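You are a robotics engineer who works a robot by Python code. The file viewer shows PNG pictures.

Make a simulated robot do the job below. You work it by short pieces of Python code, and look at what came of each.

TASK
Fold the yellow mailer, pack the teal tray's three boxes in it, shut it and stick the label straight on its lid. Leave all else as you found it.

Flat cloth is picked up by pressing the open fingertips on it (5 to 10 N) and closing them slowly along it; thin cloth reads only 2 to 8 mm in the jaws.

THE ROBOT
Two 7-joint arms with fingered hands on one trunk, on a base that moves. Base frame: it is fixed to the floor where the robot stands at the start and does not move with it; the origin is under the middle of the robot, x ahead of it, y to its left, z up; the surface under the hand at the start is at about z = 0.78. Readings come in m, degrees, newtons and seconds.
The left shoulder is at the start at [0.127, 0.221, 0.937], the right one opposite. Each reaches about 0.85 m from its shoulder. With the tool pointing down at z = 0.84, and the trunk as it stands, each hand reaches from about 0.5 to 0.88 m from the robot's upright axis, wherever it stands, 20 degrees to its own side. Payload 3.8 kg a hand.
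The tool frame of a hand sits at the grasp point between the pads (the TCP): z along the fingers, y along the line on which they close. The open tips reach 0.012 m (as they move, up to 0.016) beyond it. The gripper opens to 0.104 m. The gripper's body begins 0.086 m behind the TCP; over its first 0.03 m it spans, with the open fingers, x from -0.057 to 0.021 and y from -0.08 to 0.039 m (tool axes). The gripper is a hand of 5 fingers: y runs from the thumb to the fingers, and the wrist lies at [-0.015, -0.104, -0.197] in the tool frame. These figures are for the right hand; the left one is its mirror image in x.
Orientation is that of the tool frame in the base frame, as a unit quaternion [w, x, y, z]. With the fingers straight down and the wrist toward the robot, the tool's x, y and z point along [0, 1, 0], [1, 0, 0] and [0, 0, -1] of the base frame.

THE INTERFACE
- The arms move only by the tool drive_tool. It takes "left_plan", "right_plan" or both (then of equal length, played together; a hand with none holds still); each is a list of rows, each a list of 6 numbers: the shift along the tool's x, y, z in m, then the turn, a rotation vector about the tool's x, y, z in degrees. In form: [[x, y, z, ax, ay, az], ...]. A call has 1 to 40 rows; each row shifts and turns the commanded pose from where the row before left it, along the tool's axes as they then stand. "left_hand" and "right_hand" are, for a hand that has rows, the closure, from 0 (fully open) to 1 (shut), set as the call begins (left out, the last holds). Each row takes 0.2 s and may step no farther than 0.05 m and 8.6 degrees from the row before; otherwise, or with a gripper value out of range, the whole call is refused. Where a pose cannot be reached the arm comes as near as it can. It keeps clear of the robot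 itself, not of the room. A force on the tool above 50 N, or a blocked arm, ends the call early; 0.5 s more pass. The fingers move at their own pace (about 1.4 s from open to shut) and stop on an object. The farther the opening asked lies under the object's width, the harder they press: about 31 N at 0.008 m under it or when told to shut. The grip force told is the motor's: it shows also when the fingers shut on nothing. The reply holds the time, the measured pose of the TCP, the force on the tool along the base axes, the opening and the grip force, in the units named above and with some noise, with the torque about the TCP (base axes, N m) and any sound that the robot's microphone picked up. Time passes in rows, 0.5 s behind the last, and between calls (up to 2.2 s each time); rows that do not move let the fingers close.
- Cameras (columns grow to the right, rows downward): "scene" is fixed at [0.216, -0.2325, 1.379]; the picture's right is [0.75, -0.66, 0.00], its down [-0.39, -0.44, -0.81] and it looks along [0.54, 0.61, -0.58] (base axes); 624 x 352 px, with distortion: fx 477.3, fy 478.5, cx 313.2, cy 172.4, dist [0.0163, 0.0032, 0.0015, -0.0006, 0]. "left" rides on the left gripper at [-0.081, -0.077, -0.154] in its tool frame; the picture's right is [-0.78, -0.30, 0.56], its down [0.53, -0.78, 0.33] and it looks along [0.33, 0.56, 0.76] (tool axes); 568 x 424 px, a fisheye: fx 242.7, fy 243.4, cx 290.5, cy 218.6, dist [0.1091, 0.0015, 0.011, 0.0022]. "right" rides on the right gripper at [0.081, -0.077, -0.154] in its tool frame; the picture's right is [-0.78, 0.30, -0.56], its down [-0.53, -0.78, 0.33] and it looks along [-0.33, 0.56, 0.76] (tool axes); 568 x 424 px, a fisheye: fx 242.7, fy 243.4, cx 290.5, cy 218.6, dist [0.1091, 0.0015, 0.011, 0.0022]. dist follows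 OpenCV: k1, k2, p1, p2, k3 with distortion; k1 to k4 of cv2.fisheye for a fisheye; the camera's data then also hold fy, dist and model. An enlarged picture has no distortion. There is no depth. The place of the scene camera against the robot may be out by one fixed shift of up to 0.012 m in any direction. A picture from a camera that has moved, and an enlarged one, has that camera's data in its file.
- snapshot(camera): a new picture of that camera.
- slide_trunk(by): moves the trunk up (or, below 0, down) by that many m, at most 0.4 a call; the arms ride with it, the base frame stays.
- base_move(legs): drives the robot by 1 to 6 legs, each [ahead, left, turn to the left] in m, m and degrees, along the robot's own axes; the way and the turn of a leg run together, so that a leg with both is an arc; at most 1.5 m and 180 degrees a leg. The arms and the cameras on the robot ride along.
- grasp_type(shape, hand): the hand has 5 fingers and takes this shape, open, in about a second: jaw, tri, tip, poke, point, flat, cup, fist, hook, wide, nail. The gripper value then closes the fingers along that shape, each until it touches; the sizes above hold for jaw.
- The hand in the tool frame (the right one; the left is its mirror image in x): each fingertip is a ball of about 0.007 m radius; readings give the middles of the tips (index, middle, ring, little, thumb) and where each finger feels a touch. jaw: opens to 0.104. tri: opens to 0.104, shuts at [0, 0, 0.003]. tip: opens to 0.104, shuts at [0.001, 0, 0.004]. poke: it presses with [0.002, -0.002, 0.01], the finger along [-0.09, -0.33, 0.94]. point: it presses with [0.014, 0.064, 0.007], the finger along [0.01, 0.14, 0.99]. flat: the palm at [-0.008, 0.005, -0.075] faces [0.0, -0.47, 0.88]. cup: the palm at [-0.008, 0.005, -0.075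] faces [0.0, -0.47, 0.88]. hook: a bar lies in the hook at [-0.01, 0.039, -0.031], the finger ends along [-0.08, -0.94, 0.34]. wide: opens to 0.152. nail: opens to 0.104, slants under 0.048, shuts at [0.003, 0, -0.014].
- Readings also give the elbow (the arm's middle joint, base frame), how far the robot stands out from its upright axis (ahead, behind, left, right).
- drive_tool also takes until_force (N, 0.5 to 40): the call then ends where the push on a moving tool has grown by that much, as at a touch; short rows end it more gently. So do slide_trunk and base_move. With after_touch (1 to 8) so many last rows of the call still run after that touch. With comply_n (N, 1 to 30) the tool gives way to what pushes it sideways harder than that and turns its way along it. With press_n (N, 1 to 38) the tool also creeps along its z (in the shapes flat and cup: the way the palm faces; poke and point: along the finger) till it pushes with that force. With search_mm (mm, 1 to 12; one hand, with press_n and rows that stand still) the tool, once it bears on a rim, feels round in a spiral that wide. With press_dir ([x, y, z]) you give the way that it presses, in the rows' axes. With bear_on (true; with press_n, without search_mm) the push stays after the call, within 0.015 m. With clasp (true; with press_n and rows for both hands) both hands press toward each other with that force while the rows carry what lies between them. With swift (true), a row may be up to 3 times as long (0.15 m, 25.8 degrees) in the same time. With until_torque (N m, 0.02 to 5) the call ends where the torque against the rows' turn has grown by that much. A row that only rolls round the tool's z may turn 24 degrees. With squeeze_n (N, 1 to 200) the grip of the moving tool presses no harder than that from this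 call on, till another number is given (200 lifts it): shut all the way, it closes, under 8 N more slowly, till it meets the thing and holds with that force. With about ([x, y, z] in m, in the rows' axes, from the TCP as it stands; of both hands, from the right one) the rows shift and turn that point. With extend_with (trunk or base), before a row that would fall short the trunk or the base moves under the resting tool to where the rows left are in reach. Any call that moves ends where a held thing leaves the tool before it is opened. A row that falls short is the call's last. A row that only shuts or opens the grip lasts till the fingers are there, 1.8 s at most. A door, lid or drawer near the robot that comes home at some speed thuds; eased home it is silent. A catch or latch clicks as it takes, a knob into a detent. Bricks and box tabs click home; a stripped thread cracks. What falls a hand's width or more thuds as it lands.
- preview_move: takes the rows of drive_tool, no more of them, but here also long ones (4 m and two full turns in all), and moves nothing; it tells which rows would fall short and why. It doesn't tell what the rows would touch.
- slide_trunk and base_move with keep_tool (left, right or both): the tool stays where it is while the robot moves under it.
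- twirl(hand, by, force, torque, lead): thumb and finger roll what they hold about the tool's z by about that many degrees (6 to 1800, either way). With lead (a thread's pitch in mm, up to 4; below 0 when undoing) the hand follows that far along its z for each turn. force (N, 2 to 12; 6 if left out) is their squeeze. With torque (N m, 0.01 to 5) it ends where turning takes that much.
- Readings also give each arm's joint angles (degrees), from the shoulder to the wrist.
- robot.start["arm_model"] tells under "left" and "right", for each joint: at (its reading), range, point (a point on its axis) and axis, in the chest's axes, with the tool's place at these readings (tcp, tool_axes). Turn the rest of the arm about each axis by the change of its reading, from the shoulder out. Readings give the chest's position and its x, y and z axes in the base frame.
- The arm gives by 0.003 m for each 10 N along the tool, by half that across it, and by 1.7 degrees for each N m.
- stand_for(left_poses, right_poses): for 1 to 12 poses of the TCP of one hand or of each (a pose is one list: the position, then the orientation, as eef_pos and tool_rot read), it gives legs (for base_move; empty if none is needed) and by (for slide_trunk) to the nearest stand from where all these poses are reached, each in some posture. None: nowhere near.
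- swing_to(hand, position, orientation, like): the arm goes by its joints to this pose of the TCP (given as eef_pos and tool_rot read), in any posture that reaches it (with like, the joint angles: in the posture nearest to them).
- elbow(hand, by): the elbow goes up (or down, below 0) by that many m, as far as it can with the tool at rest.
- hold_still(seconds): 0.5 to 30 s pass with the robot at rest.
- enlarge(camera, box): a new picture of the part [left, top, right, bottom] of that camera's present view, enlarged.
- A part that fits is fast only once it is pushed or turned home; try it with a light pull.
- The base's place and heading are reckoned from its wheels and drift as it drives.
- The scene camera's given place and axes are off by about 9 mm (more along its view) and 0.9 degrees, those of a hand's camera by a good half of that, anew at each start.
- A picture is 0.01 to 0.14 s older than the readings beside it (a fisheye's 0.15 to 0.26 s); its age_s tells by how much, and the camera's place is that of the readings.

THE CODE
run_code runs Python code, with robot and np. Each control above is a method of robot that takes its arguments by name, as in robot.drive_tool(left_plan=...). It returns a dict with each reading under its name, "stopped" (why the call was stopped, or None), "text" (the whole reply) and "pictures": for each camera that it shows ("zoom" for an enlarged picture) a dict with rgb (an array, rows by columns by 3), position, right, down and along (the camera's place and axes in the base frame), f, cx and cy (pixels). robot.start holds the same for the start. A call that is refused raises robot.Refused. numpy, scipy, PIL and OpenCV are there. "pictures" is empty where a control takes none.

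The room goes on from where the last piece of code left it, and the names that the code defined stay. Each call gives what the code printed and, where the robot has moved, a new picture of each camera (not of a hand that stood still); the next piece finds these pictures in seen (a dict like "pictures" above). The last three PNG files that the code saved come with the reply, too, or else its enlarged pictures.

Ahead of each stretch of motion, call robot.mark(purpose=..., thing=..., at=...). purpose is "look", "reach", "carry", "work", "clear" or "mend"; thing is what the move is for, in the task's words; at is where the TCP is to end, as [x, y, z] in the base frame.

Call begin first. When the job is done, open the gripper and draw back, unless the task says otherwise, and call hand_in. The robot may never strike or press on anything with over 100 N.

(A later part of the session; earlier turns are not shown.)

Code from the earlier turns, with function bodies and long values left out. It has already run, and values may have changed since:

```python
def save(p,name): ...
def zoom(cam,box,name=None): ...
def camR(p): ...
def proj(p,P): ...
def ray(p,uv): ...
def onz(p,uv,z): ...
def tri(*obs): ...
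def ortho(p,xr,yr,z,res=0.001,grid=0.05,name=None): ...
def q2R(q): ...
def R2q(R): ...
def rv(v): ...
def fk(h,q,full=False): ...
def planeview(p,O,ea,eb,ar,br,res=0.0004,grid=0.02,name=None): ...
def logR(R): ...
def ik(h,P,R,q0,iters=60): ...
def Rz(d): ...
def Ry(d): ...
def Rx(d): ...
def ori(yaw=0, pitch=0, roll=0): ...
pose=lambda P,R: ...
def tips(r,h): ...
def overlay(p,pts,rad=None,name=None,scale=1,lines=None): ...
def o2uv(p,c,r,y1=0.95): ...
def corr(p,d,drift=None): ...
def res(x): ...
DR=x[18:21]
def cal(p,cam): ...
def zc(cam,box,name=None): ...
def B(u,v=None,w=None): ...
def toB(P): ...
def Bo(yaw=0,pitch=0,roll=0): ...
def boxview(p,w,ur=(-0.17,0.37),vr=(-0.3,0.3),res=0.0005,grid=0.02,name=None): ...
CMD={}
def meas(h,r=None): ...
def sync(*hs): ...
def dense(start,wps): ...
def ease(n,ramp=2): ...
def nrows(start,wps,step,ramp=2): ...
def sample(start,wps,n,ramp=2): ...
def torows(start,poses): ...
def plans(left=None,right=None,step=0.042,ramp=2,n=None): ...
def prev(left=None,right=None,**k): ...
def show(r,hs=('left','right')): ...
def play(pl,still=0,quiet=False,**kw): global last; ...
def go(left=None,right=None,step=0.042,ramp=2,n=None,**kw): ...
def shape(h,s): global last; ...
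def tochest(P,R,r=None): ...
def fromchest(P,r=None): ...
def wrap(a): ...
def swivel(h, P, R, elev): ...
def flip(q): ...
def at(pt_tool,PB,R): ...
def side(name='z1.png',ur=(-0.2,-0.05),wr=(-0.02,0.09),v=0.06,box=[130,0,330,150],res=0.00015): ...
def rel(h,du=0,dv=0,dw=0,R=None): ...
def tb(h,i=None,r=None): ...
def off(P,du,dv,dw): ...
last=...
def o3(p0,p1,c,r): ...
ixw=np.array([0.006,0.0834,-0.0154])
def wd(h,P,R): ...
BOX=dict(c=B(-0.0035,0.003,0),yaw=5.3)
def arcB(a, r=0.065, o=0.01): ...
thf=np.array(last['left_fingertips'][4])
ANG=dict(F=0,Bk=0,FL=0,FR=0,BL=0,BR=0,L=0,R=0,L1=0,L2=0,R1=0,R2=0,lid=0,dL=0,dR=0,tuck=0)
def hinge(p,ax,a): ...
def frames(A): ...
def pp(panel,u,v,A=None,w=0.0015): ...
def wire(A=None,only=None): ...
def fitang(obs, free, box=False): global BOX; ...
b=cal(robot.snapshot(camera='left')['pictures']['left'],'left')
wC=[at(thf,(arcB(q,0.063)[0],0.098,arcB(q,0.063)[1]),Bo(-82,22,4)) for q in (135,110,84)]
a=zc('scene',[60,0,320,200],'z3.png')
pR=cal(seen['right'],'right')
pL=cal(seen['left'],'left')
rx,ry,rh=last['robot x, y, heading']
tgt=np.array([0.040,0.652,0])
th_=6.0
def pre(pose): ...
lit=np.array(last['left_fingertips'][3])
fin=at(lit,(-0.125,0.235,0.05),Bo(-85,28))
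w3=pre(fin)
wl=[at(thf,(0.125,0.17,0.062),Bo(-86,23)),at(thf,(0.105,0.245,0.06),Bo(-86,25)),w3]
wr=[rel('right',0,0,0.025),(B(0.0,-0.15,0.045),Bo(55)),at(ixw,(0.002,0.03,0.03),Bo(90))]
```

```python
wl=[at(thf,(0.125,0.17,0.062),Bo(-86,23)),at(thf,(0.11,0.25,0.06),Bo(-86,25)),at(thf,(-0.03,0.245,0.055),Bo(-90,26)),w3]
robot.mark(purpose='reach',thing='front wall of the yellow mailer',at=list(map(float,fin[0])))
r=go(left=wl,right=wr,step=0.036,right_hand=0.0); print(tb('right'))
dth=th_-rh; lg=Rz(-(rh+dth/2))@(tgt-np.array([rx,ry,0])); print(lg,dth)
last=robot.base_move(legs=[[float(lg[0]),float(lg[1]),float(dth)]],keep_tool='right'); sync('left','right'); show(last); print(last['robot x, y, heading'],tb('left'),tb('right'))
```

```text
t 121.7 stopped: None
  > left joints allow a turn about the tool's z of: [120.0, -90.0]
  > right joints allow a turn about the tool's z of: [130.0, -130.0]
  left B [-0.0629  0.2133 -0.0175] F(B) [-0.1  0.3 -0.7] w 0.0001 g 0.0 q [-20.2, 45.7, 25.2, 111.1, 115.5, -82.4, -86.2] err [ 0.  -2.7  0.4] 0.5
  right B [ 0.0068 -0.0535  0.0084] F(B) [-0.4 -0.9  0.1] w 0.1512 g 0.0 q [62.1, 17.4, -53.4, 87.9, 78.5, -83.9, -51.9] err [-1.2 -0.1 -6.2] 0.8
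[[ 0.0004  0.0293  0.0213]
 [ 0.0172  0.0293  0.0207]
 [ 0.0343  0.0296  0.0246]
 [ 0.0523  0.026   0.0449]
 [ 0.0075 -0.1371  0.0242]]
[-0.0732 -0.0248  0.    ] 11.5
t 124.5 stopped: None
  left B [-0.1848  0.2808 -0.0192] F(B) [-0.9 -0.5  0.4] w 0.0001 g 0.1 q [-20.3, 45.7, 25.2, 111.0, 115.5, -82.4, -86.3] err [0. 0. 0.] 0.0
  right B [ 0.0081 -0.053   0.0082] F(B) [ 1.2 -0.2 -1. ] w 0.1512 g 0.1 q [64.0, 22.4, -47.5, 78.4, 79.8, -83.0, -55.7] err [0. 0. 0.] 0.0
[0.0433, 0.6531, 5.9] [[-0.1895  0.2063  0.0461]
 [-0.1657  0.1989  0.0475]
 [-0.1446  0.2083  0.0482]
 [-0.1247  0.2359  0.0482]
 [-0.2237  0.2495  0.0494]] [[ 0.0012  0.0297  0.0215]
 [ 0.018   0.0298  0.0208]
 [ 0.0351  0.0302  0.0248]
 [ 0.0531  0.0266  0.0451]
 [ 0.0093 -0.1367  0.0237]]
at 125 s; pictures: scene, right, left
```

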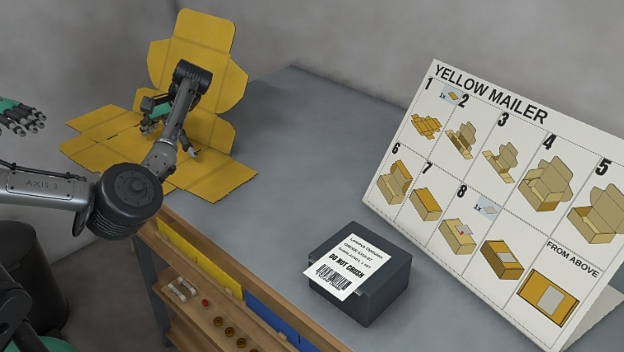

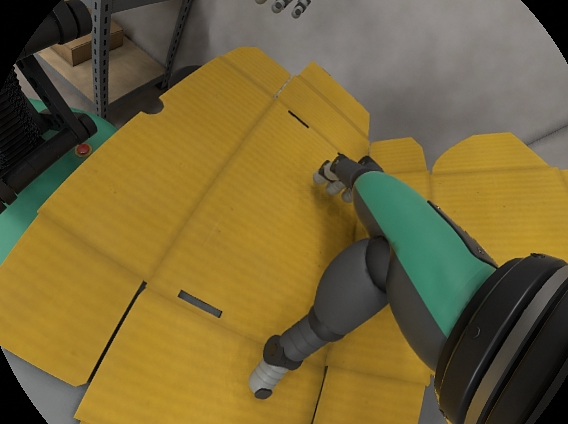

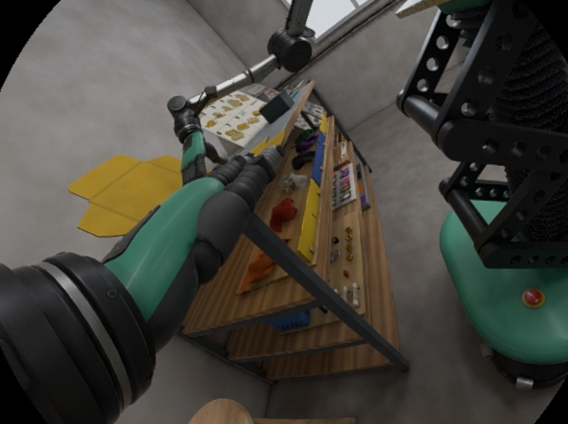

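```python
pR=cal(seen['right'],'right')
b0=dict(BOX)
fitang([(pR,(200.5,304),'base',-38,-106.4),(pR,(298,119),'base',-38,106.4),(pR,(75,419),'R',-72.5,-191),(pR,(38,212),'F',-149,-110),(pR,(309,62),'L2',-65.5,273),(pR,(411,137),'BL',131,177)],['Bk'],box=True); print(BOX)
def shiftDR(b0,b1):
    # carry the scene camera along with the change of the box's frame
    global DR
    d=np.radians(b1['yaw']-b0['yaw']); c=np.array([0.113,0.677,0]); Rd=rv([0,0,d]); t=Rd@(c+np.array([DR[0],DR[1],0])-b0['c'])+b1['c']-c
    DR=np.array([t[0],t[1],DR[2]+d])
a=zc('scene',[40,0,300,220]); overlay(a,[],name='z1.png',scale=2,lines=wire()); overlay(pR,[],name='z2.png',scale=2,lines=wire())
```

```text
{'Bk': 60.7} [-1.3345 -1.9065  0.3688] res mm [1.3 2.  0.6 1.4 8.7 2.9]
{'c': array([0.5739, 0.7264, 0.779 ]), 'yaw': np.float64(10.491237137127778)}
at 125 s; pictures: z1.png, z2.png
```

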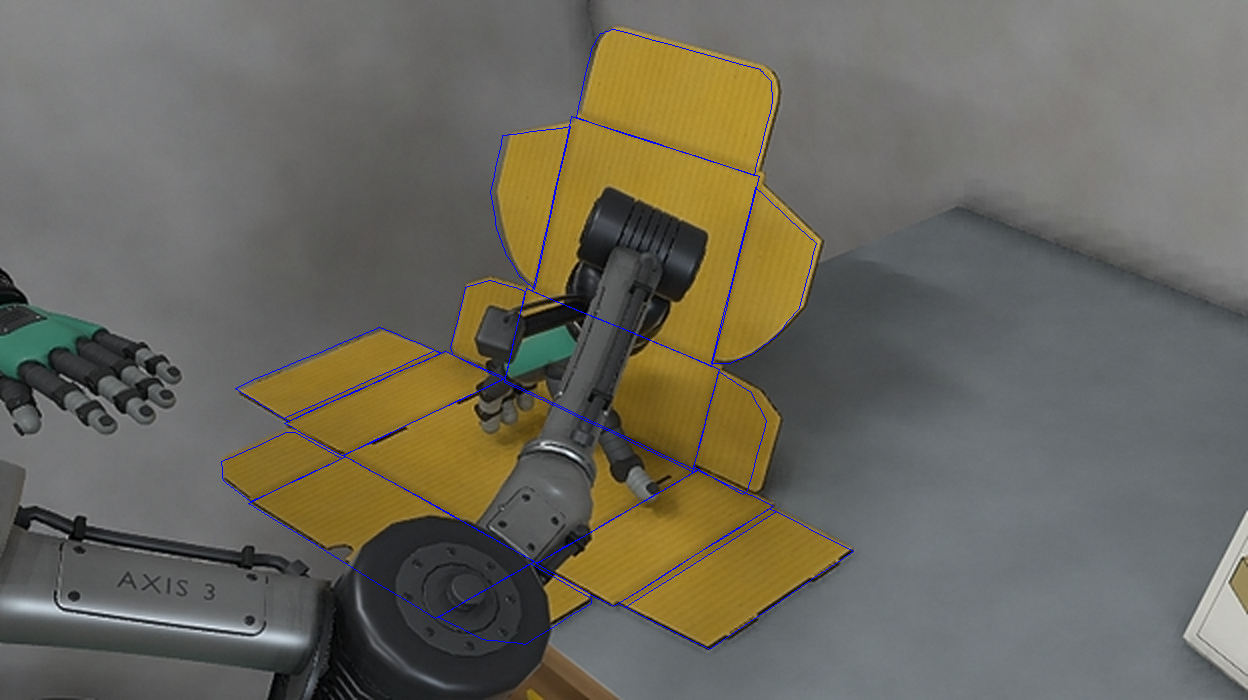

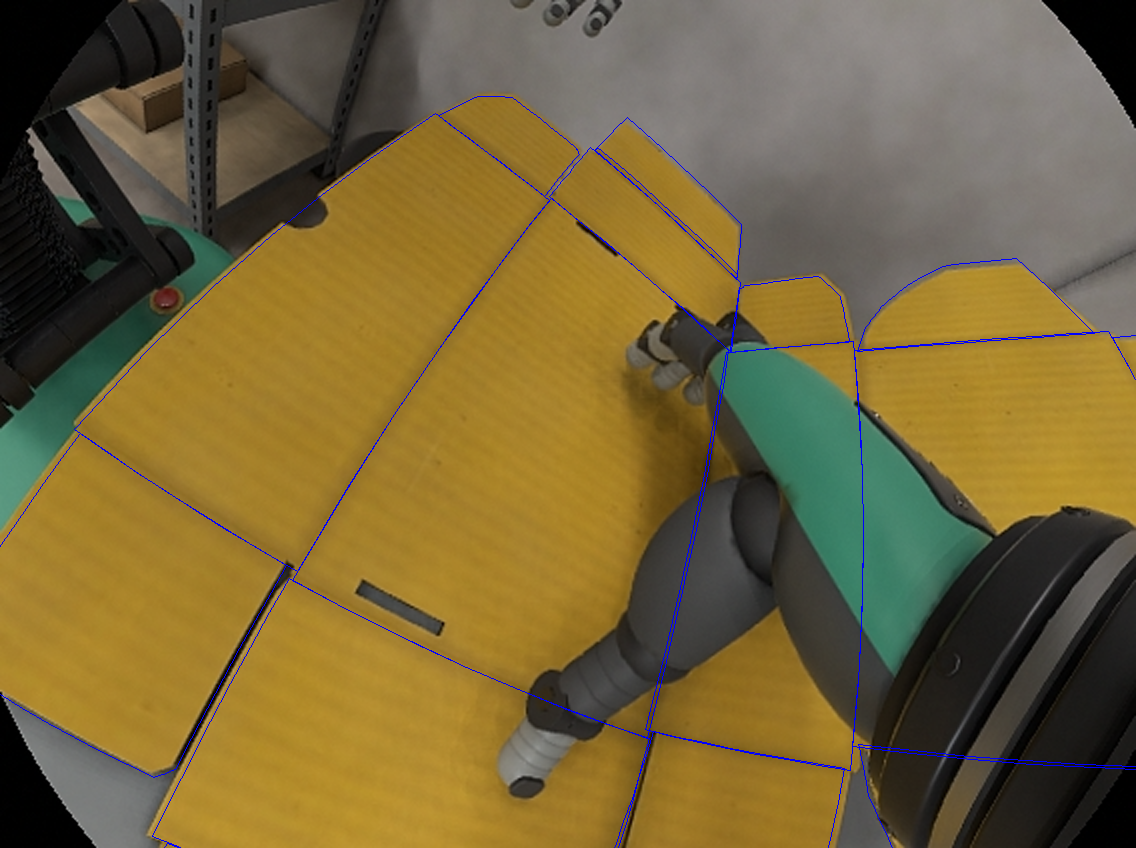

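```python
shiftDR(b0,BOX); ANG.update(BR=0,dR=0,BL=2,dL=1,lid=0)
CMD['right']=(CMD['right'][0],Bo(90))
def arcF(a,r=0.065,o=0.0085):
    u,w=arcB(a,r,o); return (-u,w)
wl=[at(lit,(-0.135,0.225,-0.005),Bo(-84,34,4)),at(lit,(-0.135,0.175,-0.028),Bo(-83,38,8)),at(lit,(-0.135,0.085,-0.022),Bo(-83,39,8))]
wF=[at(lit,(arcF(q)[0],0.082,arcF(q)[1]),Bo(-83,p,ro)) for q,p,ro in ((12,38,8),(30,35,7),(50,32,5),(70,29,3),(90,26,0),(110,24,-3),(128,22,-6))]
p=prev(wl+wF,step=0.03)
if 'every row' in p['text']:
    robot.mark(purpose='reach',thing='front wall of the yellow mailer',at=list(map(float,wl[-1][0])))
    r=go(left=wl,right=[at(ixw,(0.002,0.03,0.0135),Bo(90))],step=0.03); print(tb('left'),tb('right'))
    r=play({'right':[]},still=8,press_n=23,bear_on=True); print(tb('right'))
```

```text
16 rows: every row is in reach
left fingertips at the last pose, as now bent (base frame): [[0.465, 0.757, 0.842], [0.49, 0.753, 0.839], [0.507, 0.768, 0.838], [0.522, 0.799, 0.839], [0.423, 0.791, 0.851]]
t 126.9 stopped: None
  > left joints allow a turn about the tool's z of: [220.0, -100.0]
  > right joints allow a turn about the tool's z of: [140.0, -80.0]
  left B [-0.1816  0.1146 -0.1031] F(B) [ 0.   0.2 -0.3] w 0.0001 g 0.0 q [-13.2, 26.6, 0.4, 109.6, 102.0, -67.1, -100.8] err [ 1.5 -1.2  2.1] 0.3
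  right B [ 0.0073 -0.0529 -0.0018] F(B) [ 0.4 -0.7 -0.1] w 0.1512 g 0.1 q [62.9, 22.8, -47.6, 78.4, 79.6, -82.3, -56.5] err [-0.7  0.5  0.1] 0.6
[[-0.1975  0.0522 -0.0277]
 [-0.1742  0.0457 -0.0211]
 [-0.1535  0.0557 -0.0185]
 [-0.1338  0.0834 -0.0199]
 [-0.2316  0.0945 -0.0376]] [[ 0.0009  0.0299  0.0115]
 [ 0.0175  0.0311  0.0113]
 [ 0.0348  0.0302  0.0148]
 [ 0.0528  0.0264  0.0351]
 [ 0.008  -0.1366  0.0137]]
t 129.0 stopped: None
  > left_mean force: [0.18, 0.04, -0.06]
  > right_mean force: [-0.17, -4.26, 18.1]
  > right_touch: [-, [-0.0081, 0.0892, -0.0073], -, -, [0.001, -0.0843, -0.0096]]
  > right joints allow a turn about the tool's z of: [160.0, -70.0]
  right B [ 0.0085 -0.0536 -0.0047] F(B) [-1.1 -4.7 24.2] w 0.1512 g 0.1 q [61.9, 22.9, -46.9, 78.1, 80.1, -81.0, -58.1] err [0. 0. 0.] 0.0
[[ 0.0012  0.0286  0.0102]
 [ 0.0182  0.0312  0.0111]
 [ 0.0356  0.029   0.0143]
 [ 0.0533  0.0249  0.0348]
 [ 0.0092 -0.1376  0.0087]]
at 129 s; pictures: scene, right, left
```

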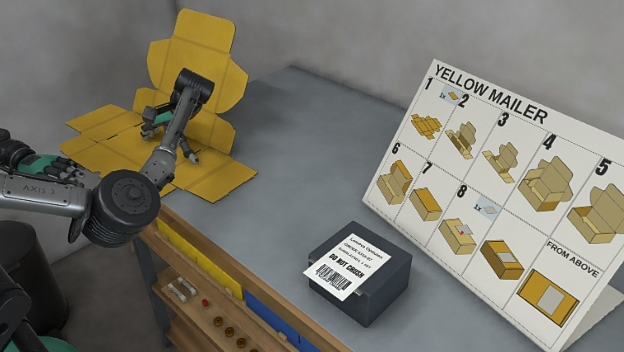

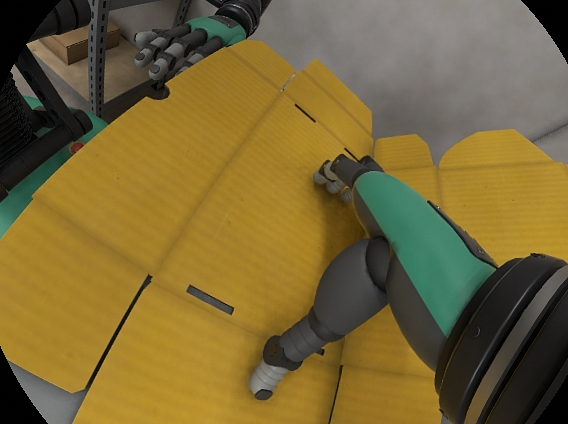

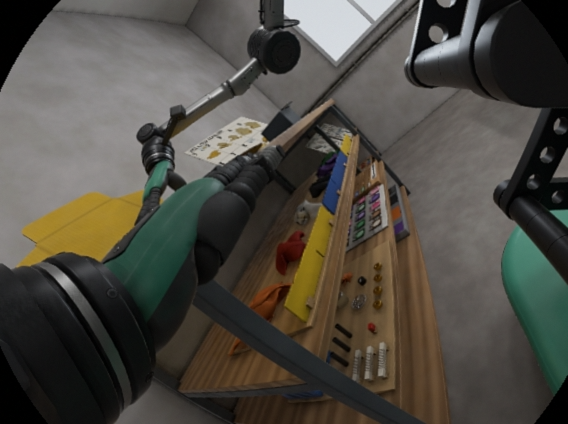

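```python
robot.mark(purpose='work',thing='front wall of the yellow mailer',at=list(map(float,wF[-1][0])))
r=go(left=wF,step=0.018,still=4); print(tb('left',[2,3]))
for i in range(3):
    last=robot.hold_still(seconds=2); print(last['time'],np.array(last['left_ft_force'])@Rz(BOX['yaw']),[l for l in last['text'].split('\n') if 'left_mean' in l or 'left_touch' in l])
pR=cal(robot.snapshot(camera='right')['pictures']['right'],'right'); ANG['F']=125
overlay(pR,[],name='z2.png',scale=2,lines=wire())
```

```text
t 132.3 stopped: None
  > left_mean force: [-2.97, -0.8, 0.67]
  > left_touch: [-, -, -, [0.06, 0.0765, -0.0362], -]
  > right_mean force: [0.02, -2.95, 21.49]
  > right_touch: [-, [-0.0082, 0.0883, -0.007], -, -, [-0.0002, -0.084, -0.0103]]
  > left joints allow a turn about the tool's z of: [150.0, -130.0]
  left B [-0.1078  0.1294  0.0053] F(B) [-2.7  0.5  0.6] w 0.0001 g 0.1 q [13.5, 41.1, -7.0, 114.3, 93.6, -74.2, -54.8] err [-1.9 -1.8  3. ] 0.8
[[-0.0606  0.0516  0.0612]
 [-0.0398  0.079   0.0638]]
134.3 [-1.5696 -1.3365  1.    ] ['left_mean force: [-2.09, -0.75, 1.62]', 'left_touch: [-, -, -, [0.0593, 0.0758, -0.0354], -]']
136.3 [-2.1523  1.0088  2.2   ] ['left_mean force: [-2.16, -0.6, 1.11]', 'left_touch: [-, -, -, [0.0588, 0.0747, -0.0347], -]']
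138.3 [-1.1836 -0.8995  2.4   ] ['left_mean force: [-1.7, -0.05, 2.12]', 'left_touch: [-, -, -, [0.0593, 0.0741, -0.0329], -]']
at 138 s; pictures: scene, left, z2.png
```

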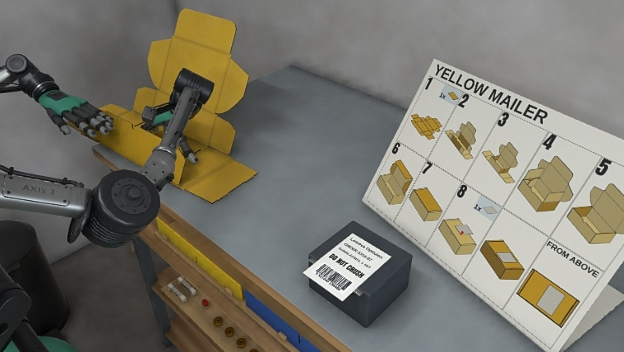

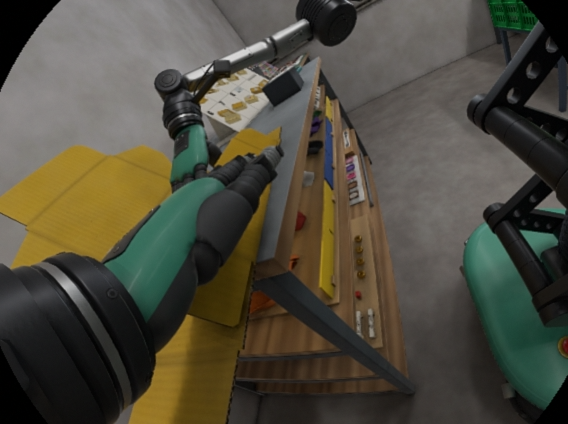

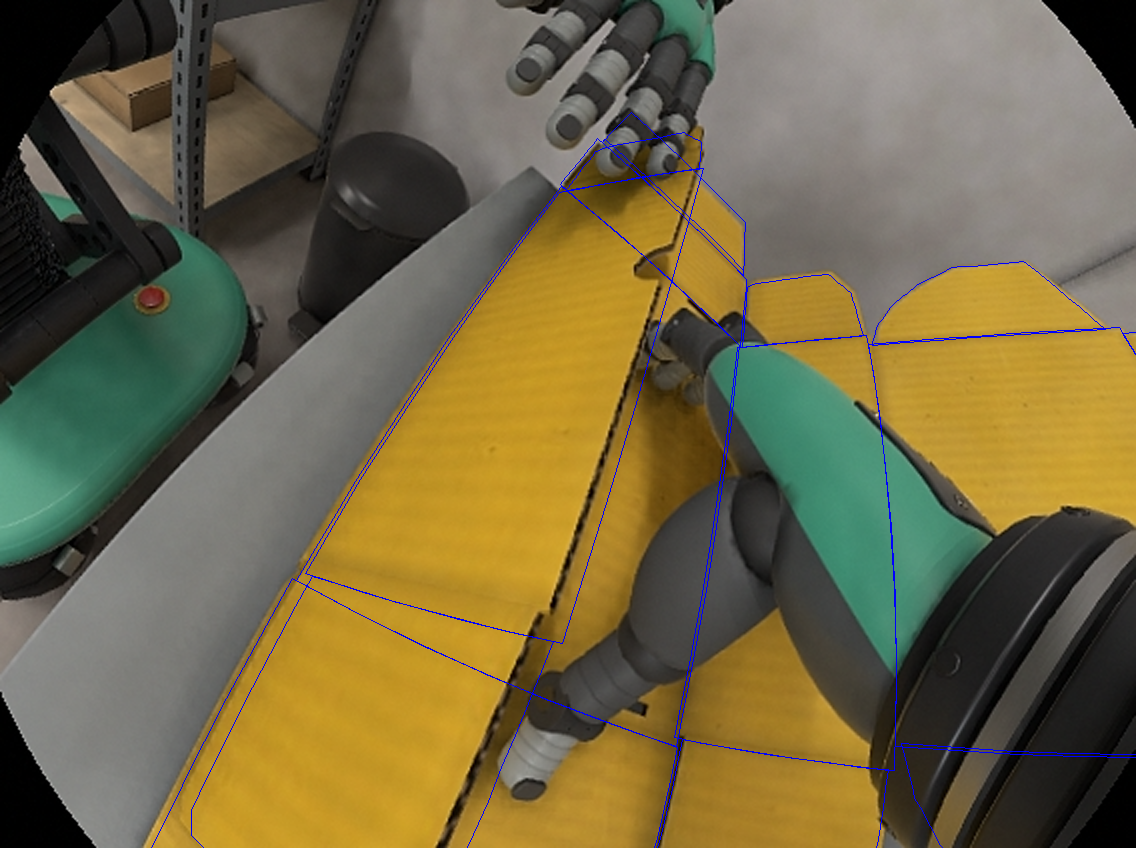

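```python
fitang([(pR,(270,307),'F',-149,-110),(pR,(329,143),'F',-149,-11)],['F'])
wl=[at(lit,(arcF(q,0.063)[0],0.082,arcF(q,0.063)[1]),Bo(-83,22,-6)) for q in (137,148)]
r=go(left=wl,n=6,ramp=0,until_force=2.5,still=0); print(tb('left',[2,3]))
last=robot.hold_still(seconds=0.8); print([l for l in last['text'].split('\n') if 'left_mean' in l or 'left_touch' in l])
pR=cal(robot.snapshot(camera='right')['pictures']['right'],'right'); ANG['F']=135
overlay(pR,[],name='z2.png',scale=2,lines=wire())
```

```text
{'F': 117.5} [] res mm [1.6 1.5]
t 140.5 stopped: stopped in row 6 (left hand): the force on the tool changed by as much as was asked; the commanded pose now lies on the row's line, as far along as the tool got
  > left_touch: [-, -, -, [0.0587, 0.0768, -0.0369], -]
  > right_touch: [-, [-0.0078, 0.0871, -0.0073], -, -, [-0.0002, -0.0842, -0.0102]]
  > left joints allow a turn about the tool's z of: [140.0, -140.0]
  > stopped in row 6 (left hand): the force on the tool changed by as much as was asked; the commanded pose now lies on the row's line, as far along as the tool got
  left B [-0.0917  0.1289 -0.0094] F(B) [-1.8 -0.4  4.1] w 0.0001 g 0.0 q [16.1, 39.2, -9.1, 109.1, 93.4, -74.3, -58.6] err [0. 0. 0.] 0.0
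[[-0.0454  0.0514  0.0477]
 [-0.0243  0.0787  0.0508]]
['left_mean force: [-1.62, -1.21, 5.72]', 'left_touch: [-, -, -, [0.0596, 0.0759, -0.0343], -]']
at 141 s; pictures: scene, left, z2.png
```

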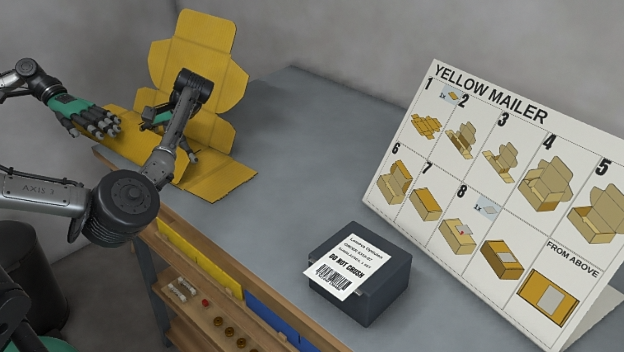

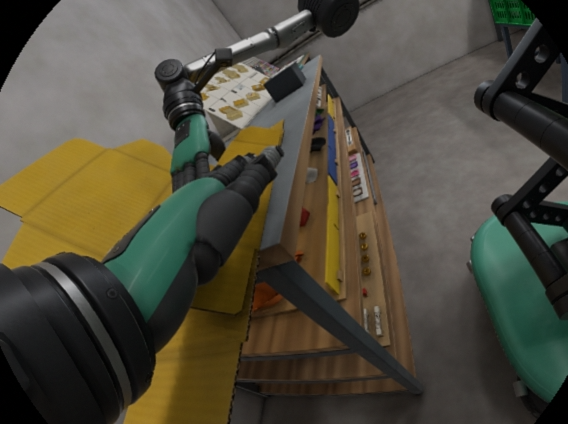

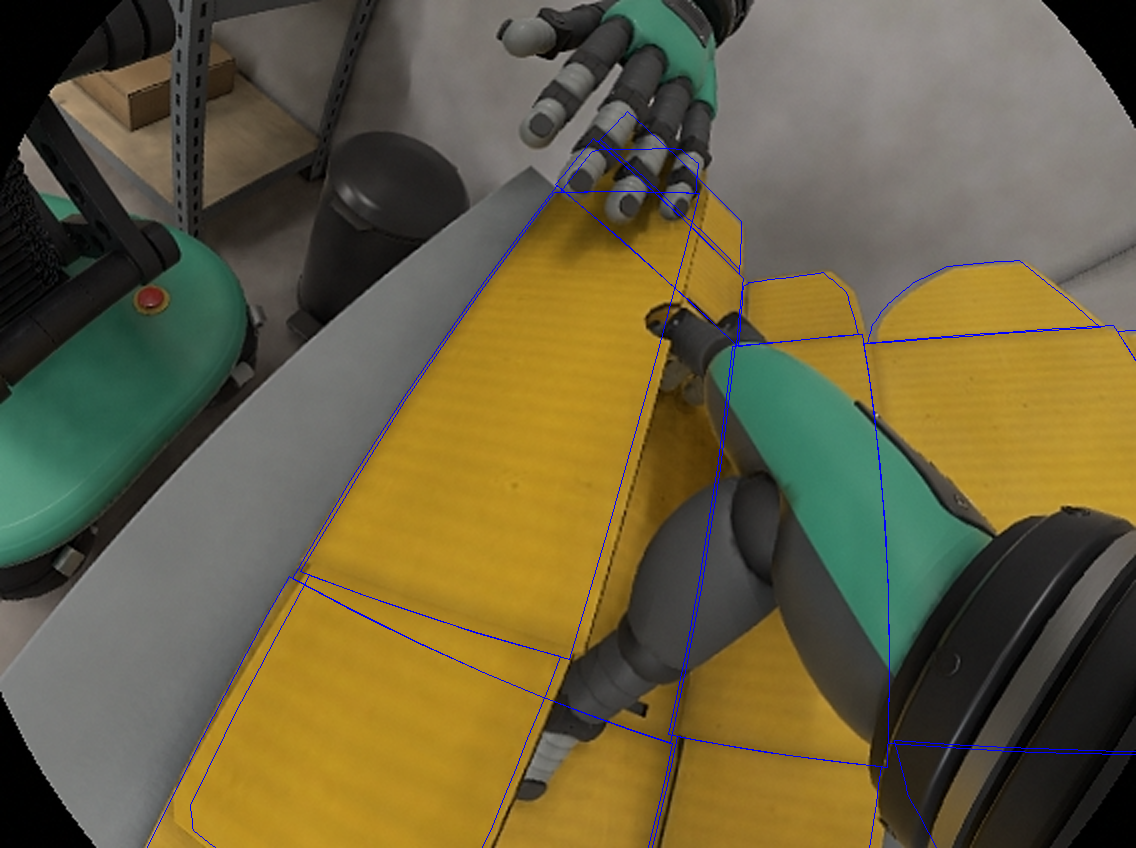

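```python
FT_=np.array([[-0.012,0.0933,-0.0218],[0.0105,0.1061,-0.0186],[0.0334,0.0961,-0.0234],[0.0551,0.0763,-0.0363],[-0.0399,0.0569,-0.0468]])
def earpt(wall,side,theta,phi,s=0.05,r0=0.03,o=0.0085):
    k=-1 if wall=='F' else 1; t=np.radians(theta); f=np.radians(phi)
    rr=np.array([k*np.cos(t),0,np.sin(t)]); n=np.array([-k*np.sin(t),0,np.cos(t)]); v=np.array([0,side,0.])
    return np.array([k*0.0715,side*0.110,0.0015])+r0*rr+s*(np.cos(f)*v+np.sin(f)*n)+o*(np.sin(f)*v-np.cos(f)*n)
sync('left')
H=Bo(-86,23,0)
wl=[at(lit,(arcF(115)[0],0.088,arcF(115)[1]),Bo(-83,22,-4)),at(lit,(arcF(80)[0],0.125,arcF(80)[1]),Bo(-84,23,0)),at(FT_[2],(-0.118,0.158,0.042),H)]
wl+=[at(FT_[2],earpt('F',1,72,0),H),at(FT_[2],earpt('F',1,84,30),H),at(FT_[2],earpt('F',1,84,60),H),at(FT_[1],earpt('F',1,72,90),H),at(FT_[0],earpt('F',1,66,120,0.045),H),at(FT_[0],earpt('F',1,62,140,0.045),H)]
for w in wl: print(toB(w[0]+w[1]@FT_[1]),wd('left',*w))
p=prev(wl,step=0.018)
```

```text
[-0.0921  0.0485  0.0624] 0.377
[-0.1319  0.0862  0.0599] 0.354
[-0.1401  0.1453  0.0415] 0.385
[-0.1109  0.1473  0.0269] 0.416
[-0.0792  0.1449  0.0327] 0.437
[-0.0579  0.1297  0.0349] 0.448
[-0.0332  0.1185  0.0455] 0.462
[-0.0209  0.0834  0.0485] 0.462
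[-0.0309  0.0696  0.0467] 0.451
21 rows: every row is in reach
left fingertips at the last pose, as now bent (base frame): [[0.51, 0.796, 0.822], [0.535, 0.792, 0.822], [0.553, 0.806, 0.822], [0.57, 0.837, 0.825], [0.471, 0.832, 0.829]]
at 141 s; pictures: scene
```

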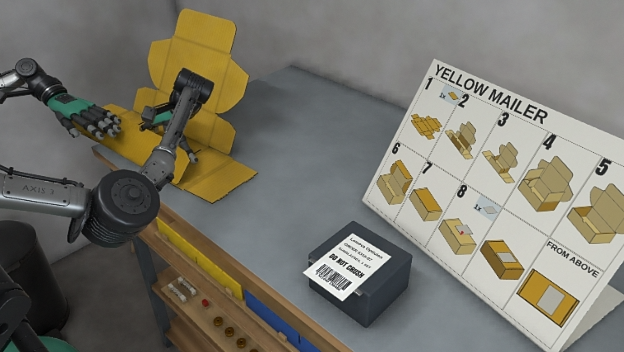

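```python
robot.mark(purpose='work',thing='front left ear of the yellow mailer',at=list(map(float,wl[-1][0])))
r=go(left=wl,step=0.018,still=3); print(tb('left'))
pR=cal(robot.snapshot(camera='right')['pictures']['right'],'right'); ANG.update(F=62,FL=140)
a=zc('right',[150,0,420,200]); overlay(a,[],name='z2.png',scale=2,lines=wire(only=['F','FL','base']))
```

```text
t 147.3 stopped: None
  > left_mean force: [0.44, 0.49, 0.2]
  > left_touch: [[-0.0159, 0.1044, -0.0234], -, -, -, -]
  > right_mean force: [-0.1, -0.57, 23.44]
  > right_touch: [-, [-0.008, 0.0872, -0.0074], -, -, [-0.0003, -0.084, -0.0108]]
  > left joints allow a turn about the tool's z of: [130.0, -150.0]
  left B [-0.0435  0.1608 -0.0178] F(B) [-0.1  0.9 -1. ] w 0.0959 g 0.1 q [23.8, 38.3, -9.9, 97.5, 95.4, -78.1, -67.9] err [ 4.3  1.8 -5.9] 1.5
[[-0.0481  0.0807  0.0403]
 [-0.0239  0.0727  0.036 ]
 [-0.0034  0.0834  0.0407]
 [ 0.0172  0.109   0.0438]
 [-0.0791  0.1227  0.0478]]
at 147 s; pictures: scene, left, z2.png
```

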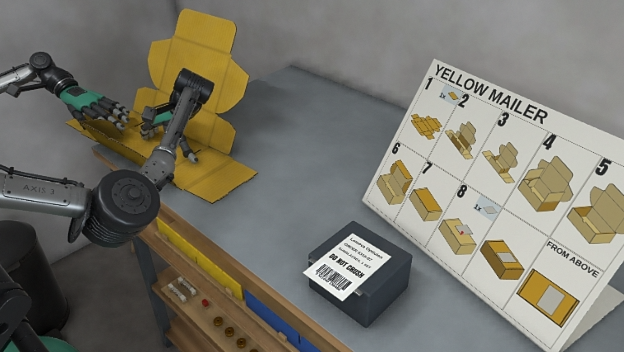

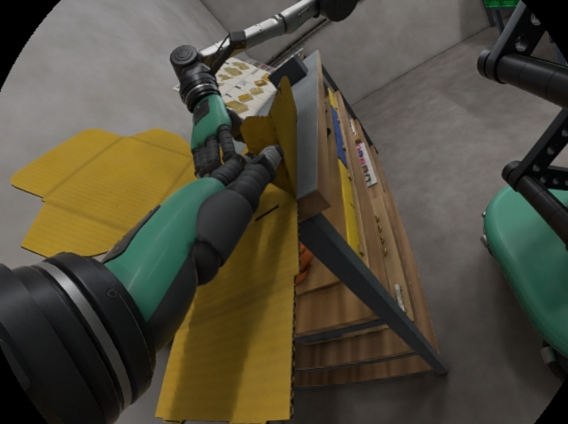

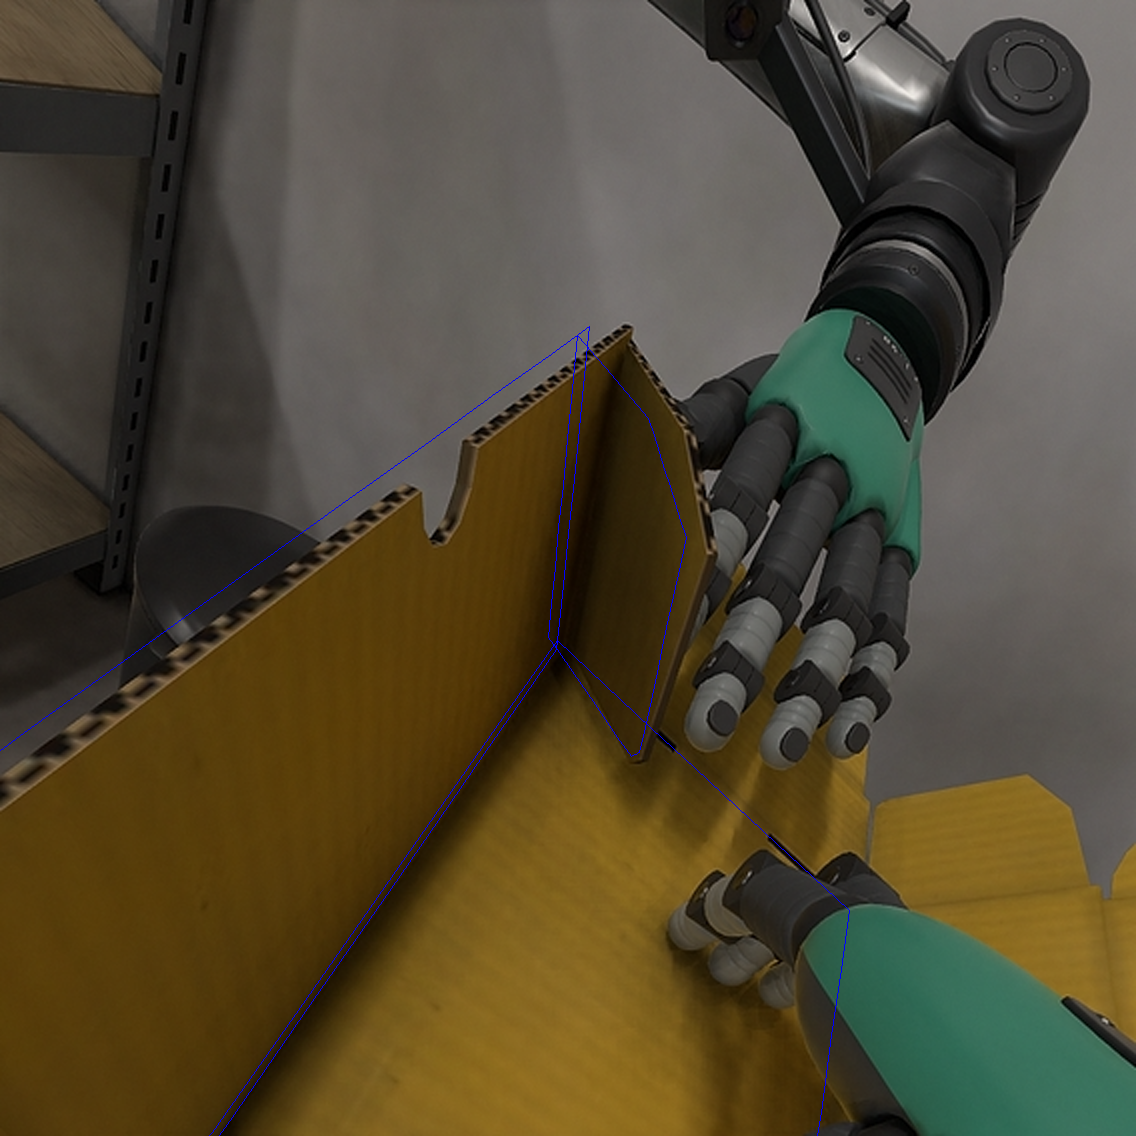

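```python
fitang([(a,(315,163),'F',-149,110),(a,(236,221),'F',-149,11),(a,(355,276),'FL',-131,177),(a,(320,380),'FL',-75,173)],['F','FL'])
sync('left'); H2=Bo(-72,23,0)
wl=[at(FT_[1],(-0.01,0.15,0.042),Bo(-84,23)),at(FT_[1],(0.04,0.192,0.042),Bo(-76,23)),at(FT_[0],(0.10,0.197,0.04),Bo(-70,23)),at(FT_[0],(0.118,0.168,0.036),Bo(-70,23))]
w2=[at(FT_[0],earpt('B',1,62,0),H2),at(FT_[0],earpt('B',1,76,30),H2),at(FT_[0],earpt('B',1,76,60),Bo(-78,23)),at(FT_[1],earpt('B',1,64,90),Bo(-86,23)),at(FT_[2],earpt('B',1,60,120,0.045),Bo(-86,23)),at(FT_[2],earpt('B',1,58,145,0.047),Bo(-86,23))]
for w in wl+w2: print(toB(w[0]+w[1]@FT_[1]),toB(w[0]+w[1]@FT_[3]),wd('left',*w))
p=prev(wl+w2,step=0.022)
```

```text
{'F': 67.5, 'FL': 137.7} [] res mm [3.3 4.  2.8 2.2]
[-0.01   0.15   0.042] [0.0308 0.1888 0.0466] 0.485
[0.04  0.192 0.042] [0.075  0.2361 0.0466] 0.51
[0.1256 0.1924 0.0421] [0.1558 0.24   0.0467] 0.558
[0.1436 0.1634 0.0381] [0.1738 0.211  0.0427] 0.566
[0.1185 0.1546 0.0261] [0.1503 0.201  0.0307] 0.554
[0.0871 0.1521 0.0369] [0.1189 0.1986 0.0416] 0.521
[0.0656 0.1343 0.0421] [0.1021 0.1772 0.0468] 0.521
[0.0397 0.1185 0.0504] [0.0818 0.1559 0.055 ] 0.524
[0.027  0.0822 0.0486] [0.0691 0.1196 0.0532] 0.504
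[0.0366 0.0637 0.0444] [0.0787 0.1011 0.0491] 0.511
23 rows: every row is in reach
left fingertips at the last pose, as now bent (base frame): [[0.572, 0.801, 0.826], [0.597, 0.797, 0.821], [0.616, 0.811, 0.826], [0.631, 0.84, 0.83], [0.533, 0.837, 0.832]]
at 147 s; pictures: scene
```

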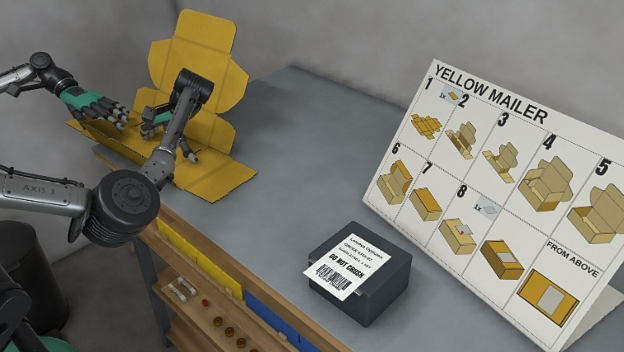

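```python
robot.mark(purpose='work',thing='back left ear of the yellow mailer',at=list(map(float,w2[-1][0])))
r=go(left=wl+w2,step=0.022,still=3); print(tb('left'))
a=zc('right',[150,0,470,220]); ANG.update(F=72,FL=75,BL=140,Bk=58); overlay(a,[],name='z2.png',scale=2,lines=wire(only=['F','FL','base','BL']))
```

```text
t 152.6 stopped: None
  > left_mean force: [-0.45, 0.82, 0.31]
  > left_touch: [-, -, [0.0378, 0.1031, -0.0197], -, -]
  > right_mean force: [0.35, -0.64, 23.47]
  > right_touch: [-, [-0.0073, 0.0872, -0.0071], -, -, [-0.0001, -0.0844, -0.0102]]
  > left joints allow a turn about the tool's z of: [110.0, -150.0]
  left B [ 0.019   0.1514 -0.0119] F(B) [-0.   0.4  1. ] w 0.0002 g 0.0 q [37.9, 32.8, -15.3, 81.5, 94.0, -80.9, -73.0] err [-0.8 -1.8  2.3] 0.4
[[ 0.0124  0.0719  0.0489]
 [ 0.0364  0.0647  0.0394]
 [ 0.0575  0.0728  0.0483]
 [ 0.0776  0.0998  0.0518]
 [-0.0185  0.1147  0.0536]]
at 153 s; pictures: scene, left, z2.png
```

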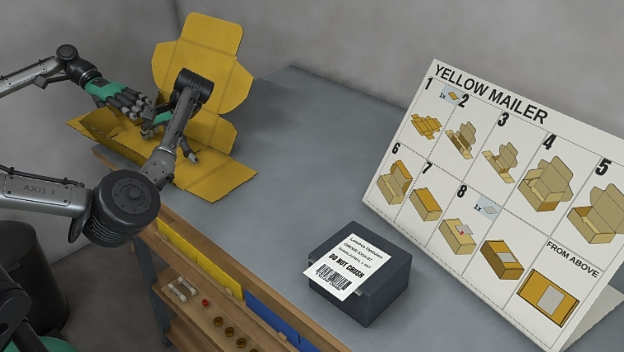

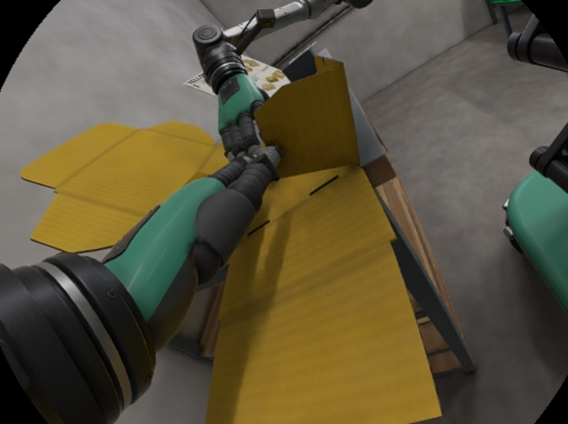

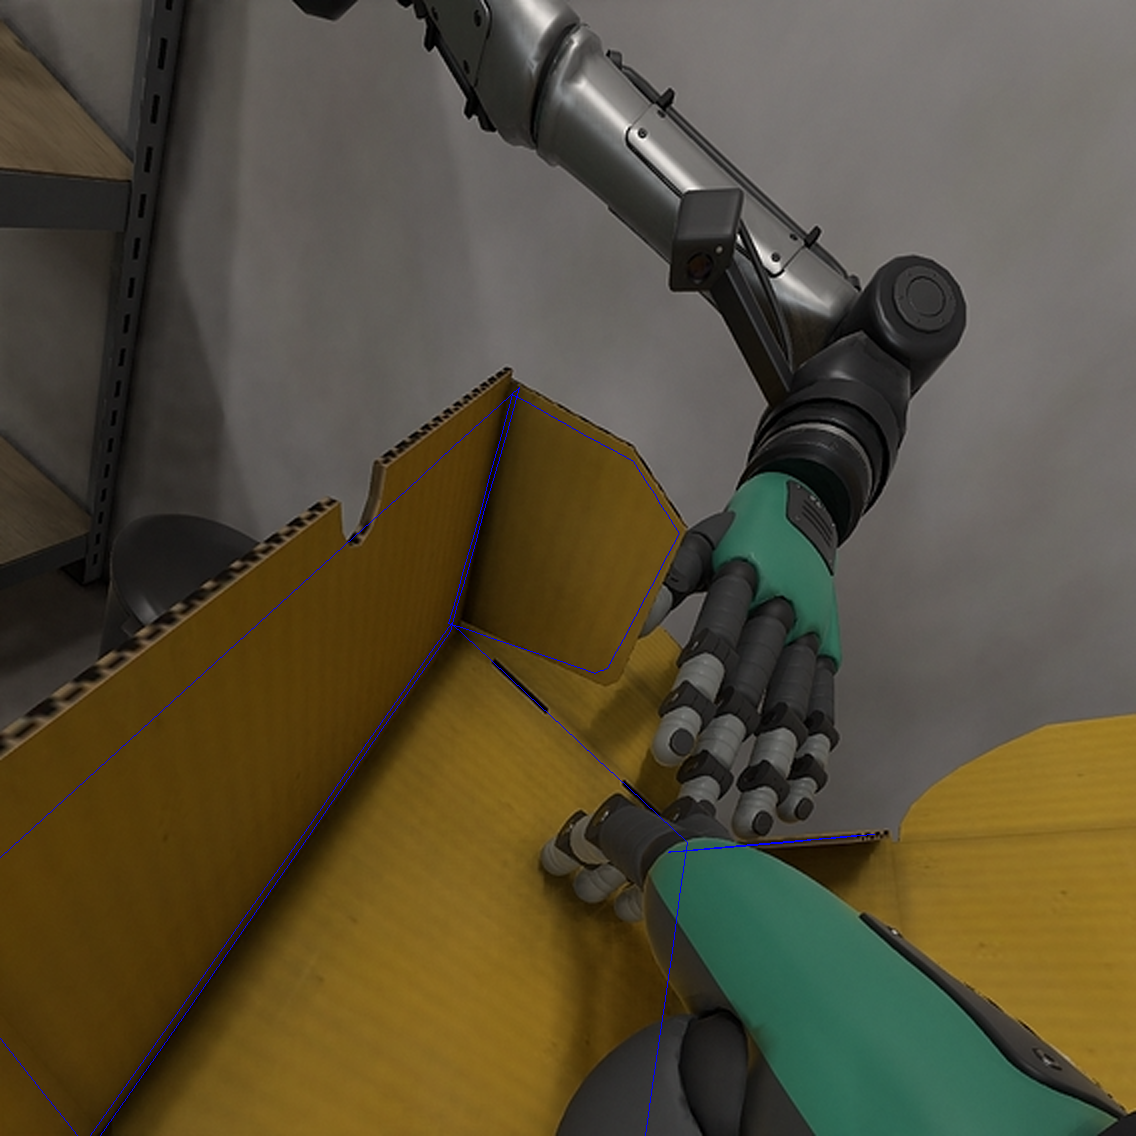

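```python
def arcS(side,a,r=0.06,o=0.009):
    a=np.radians(a); return (side*(0.113+r*np.cos(a)+o*np.sin(a)),0.0015+r*np.sin(a)-o*np.cos(a))
mid=FT_[1]
wl=[at(mid,(0.038,0.13,0.046),Bo(-84,23)),at(mid,(0.015,0.24,0.04),Bo(-76,26)),at(mid,(0.0,0.295,0.012),Bo(-72,32)),at(mid,(0.0,0.288,-0.022),Bo(-72,36)),at(mid,(0.0,0.24,-0.03),Bo(-75,37)),at(mid,(0.0,0.178,-0.024),Bo(-80,38))]
w2=[at(mid,(0.0,)+arcS(1,q),Bo(-84,p)) for q,p in ((8,37),(25,34),(45,30),(65,27),(82,25),(95,24))]
print([wd('left',*w) for w in wl+w2])
p=prev(wl+w2,step=0.026)
if 'every row' in p['text']:
    robot.mark(purpose='reach',thing='left side wall of the yellow mailer',at=list(map(float,wl[-1][0])))
    r=go(left=wl,step=0.03); print(tb('left'))
    a=zc('right',[150,0,470,220]); ANG.update(F=73,FL=76,BL=76,Bk=60); overlay(a,[],name='z2.png',scale=2,lines=wire(only=['F','FL','base','BL']))
```

```text
[0.518, 0.518, 0.547, 0.57, 0.564, 0.556, 0.553, 0.536, 0.514, 0.496, 0.484, 0.477]
23 rows: every row is in reach
left fingertips at the last pose, as now bent (base frame): [[0.526, 0.846, 0.845], [0.551, 0.842, 0.838], [0.57, 0.857, 0.844], [0.584, 0.887, 0.847], [0.487, 0.881, 0.849]]
t 156.4 stopped: None
  > right_touch: [-, [-0.0077, 0.0869, -0.0062], -, -, [0.0003, -0.0836, -0.0099]]
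  > left joints allow a turn about the tool's z of: [90.0, -240.0]
  left B [-0.0259  0.2469 -0.1032] F(B) [-0.  -0.1 -0.5] w 0.0002 g 0.1 q [23.3, 32.5, -0.8, 65.3, 108.0, -85.5, -99.2] err [-3.  -0.4  0.8] 0.2
[[-0.027   0.1845 -0.0247]
 [-0.0023  0.1771 -0.0279]
 [ 0.0166  0.1916 -0.0257]
 [ 0.0348  0.2193 -0.0276]
 [-0.0624  0.2235 -0.0313]]
at 156 s; pictures: scene, left, z2.png
```

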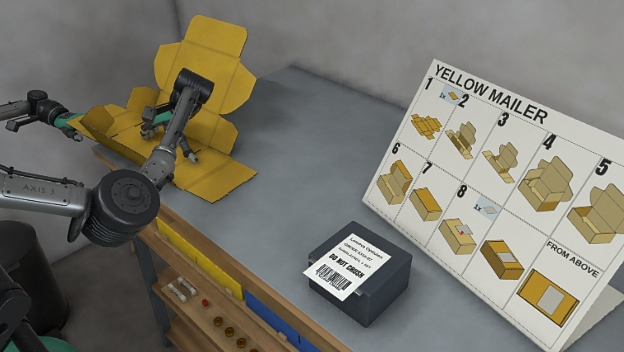

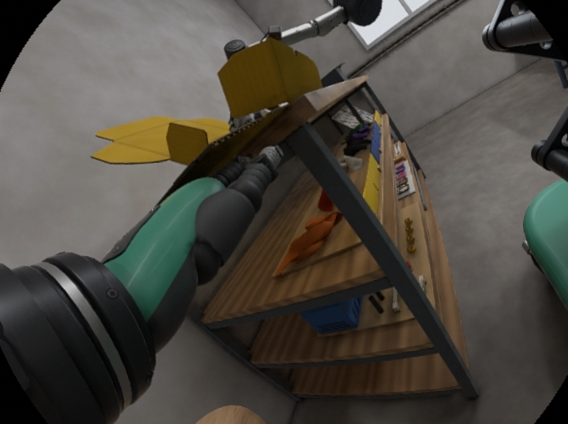

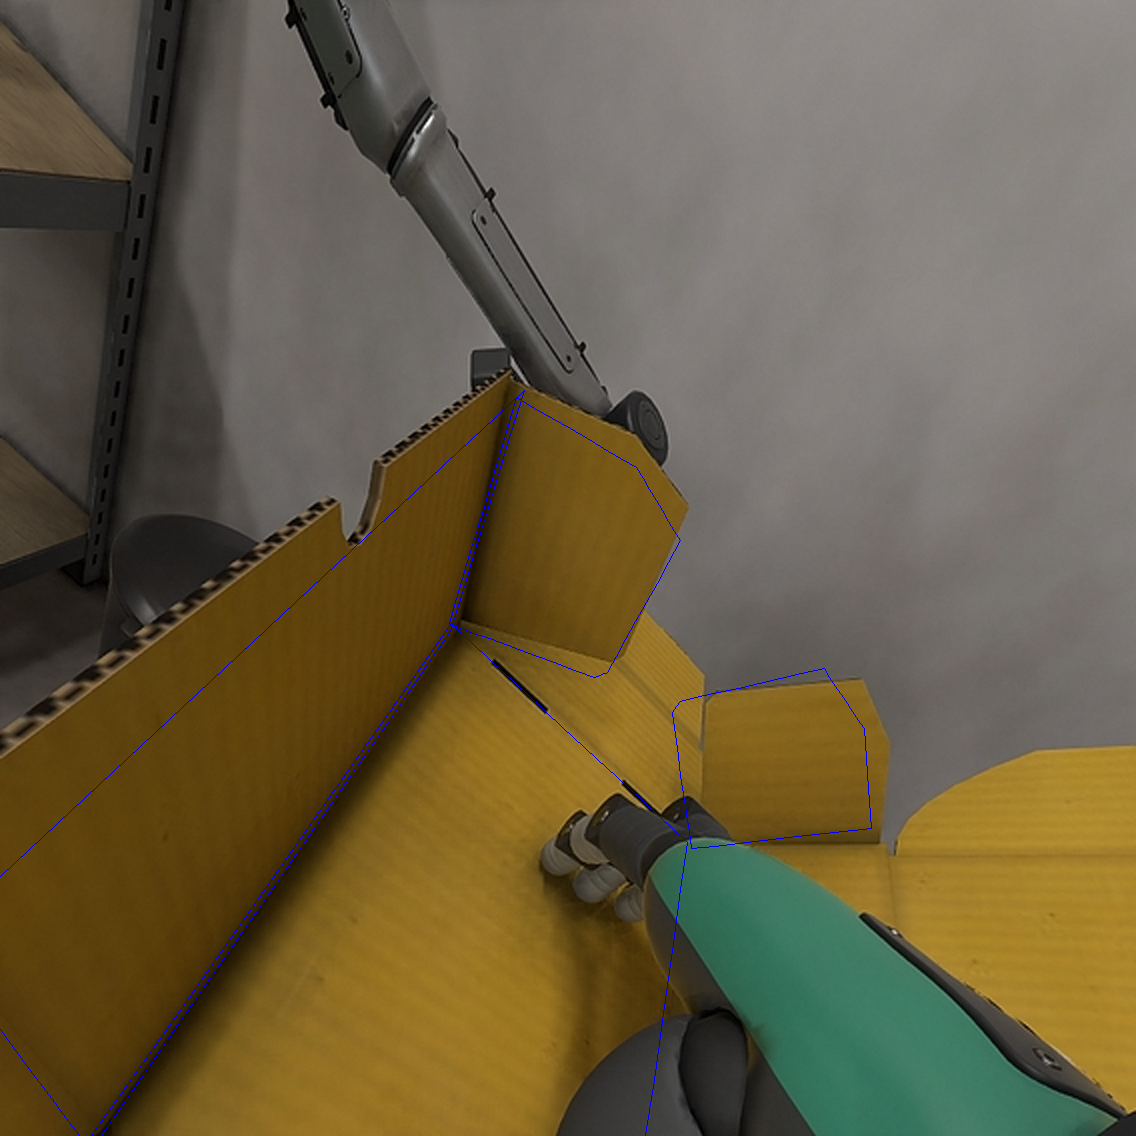

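```python
pL=cal(seen['left'],'left')
fitang([(a,(256,186),'F',-149,110),(a,(192,232),'F',-149,11),(a,(169,252),'F',-149,-11),(a,(344,253),'FL',-131,177),(a,(318,218),'FL',-144,152),(a,(431,340),'BL',131,177),(a,(444,371),'BL',144,152),(a,(446,424),'Bk',149,110),(pL,(218,73),'FL',-131,177),(pL,(275,39),'F',-149,110),(a,(260,343),'base',-38,106.4)],['F','FL','Bk','BL'],box=True)
print(BOX)
for n in ('FL','BL'): print(n,pp(n,0.075*(1 if n=='BL' else -1),0.177))
overlay(a,[],name='z2.png',scale=2,lines=wire(only=['F','FL','base','BL','Bk']))
```

```text
{'F': 63.3, 'FL': 82.2, 'Bk': 51.4, 'BL': 67.2} [ 1.9892  7.9619 -1.2118] res mm [2.6 2.  1.1 1.2 3.  2.3 2.6 4.9 0.9 7.7 2.3]
{'c': array([0.5759, 0.7343, 0.779 ]), 'yaw': np.float64(9.279435874883736)}
FL [-0.0137  0.1191  0.0344]
BL [0.0254 0.136  0.0428]
at 156 s; pictures: z2.png
```

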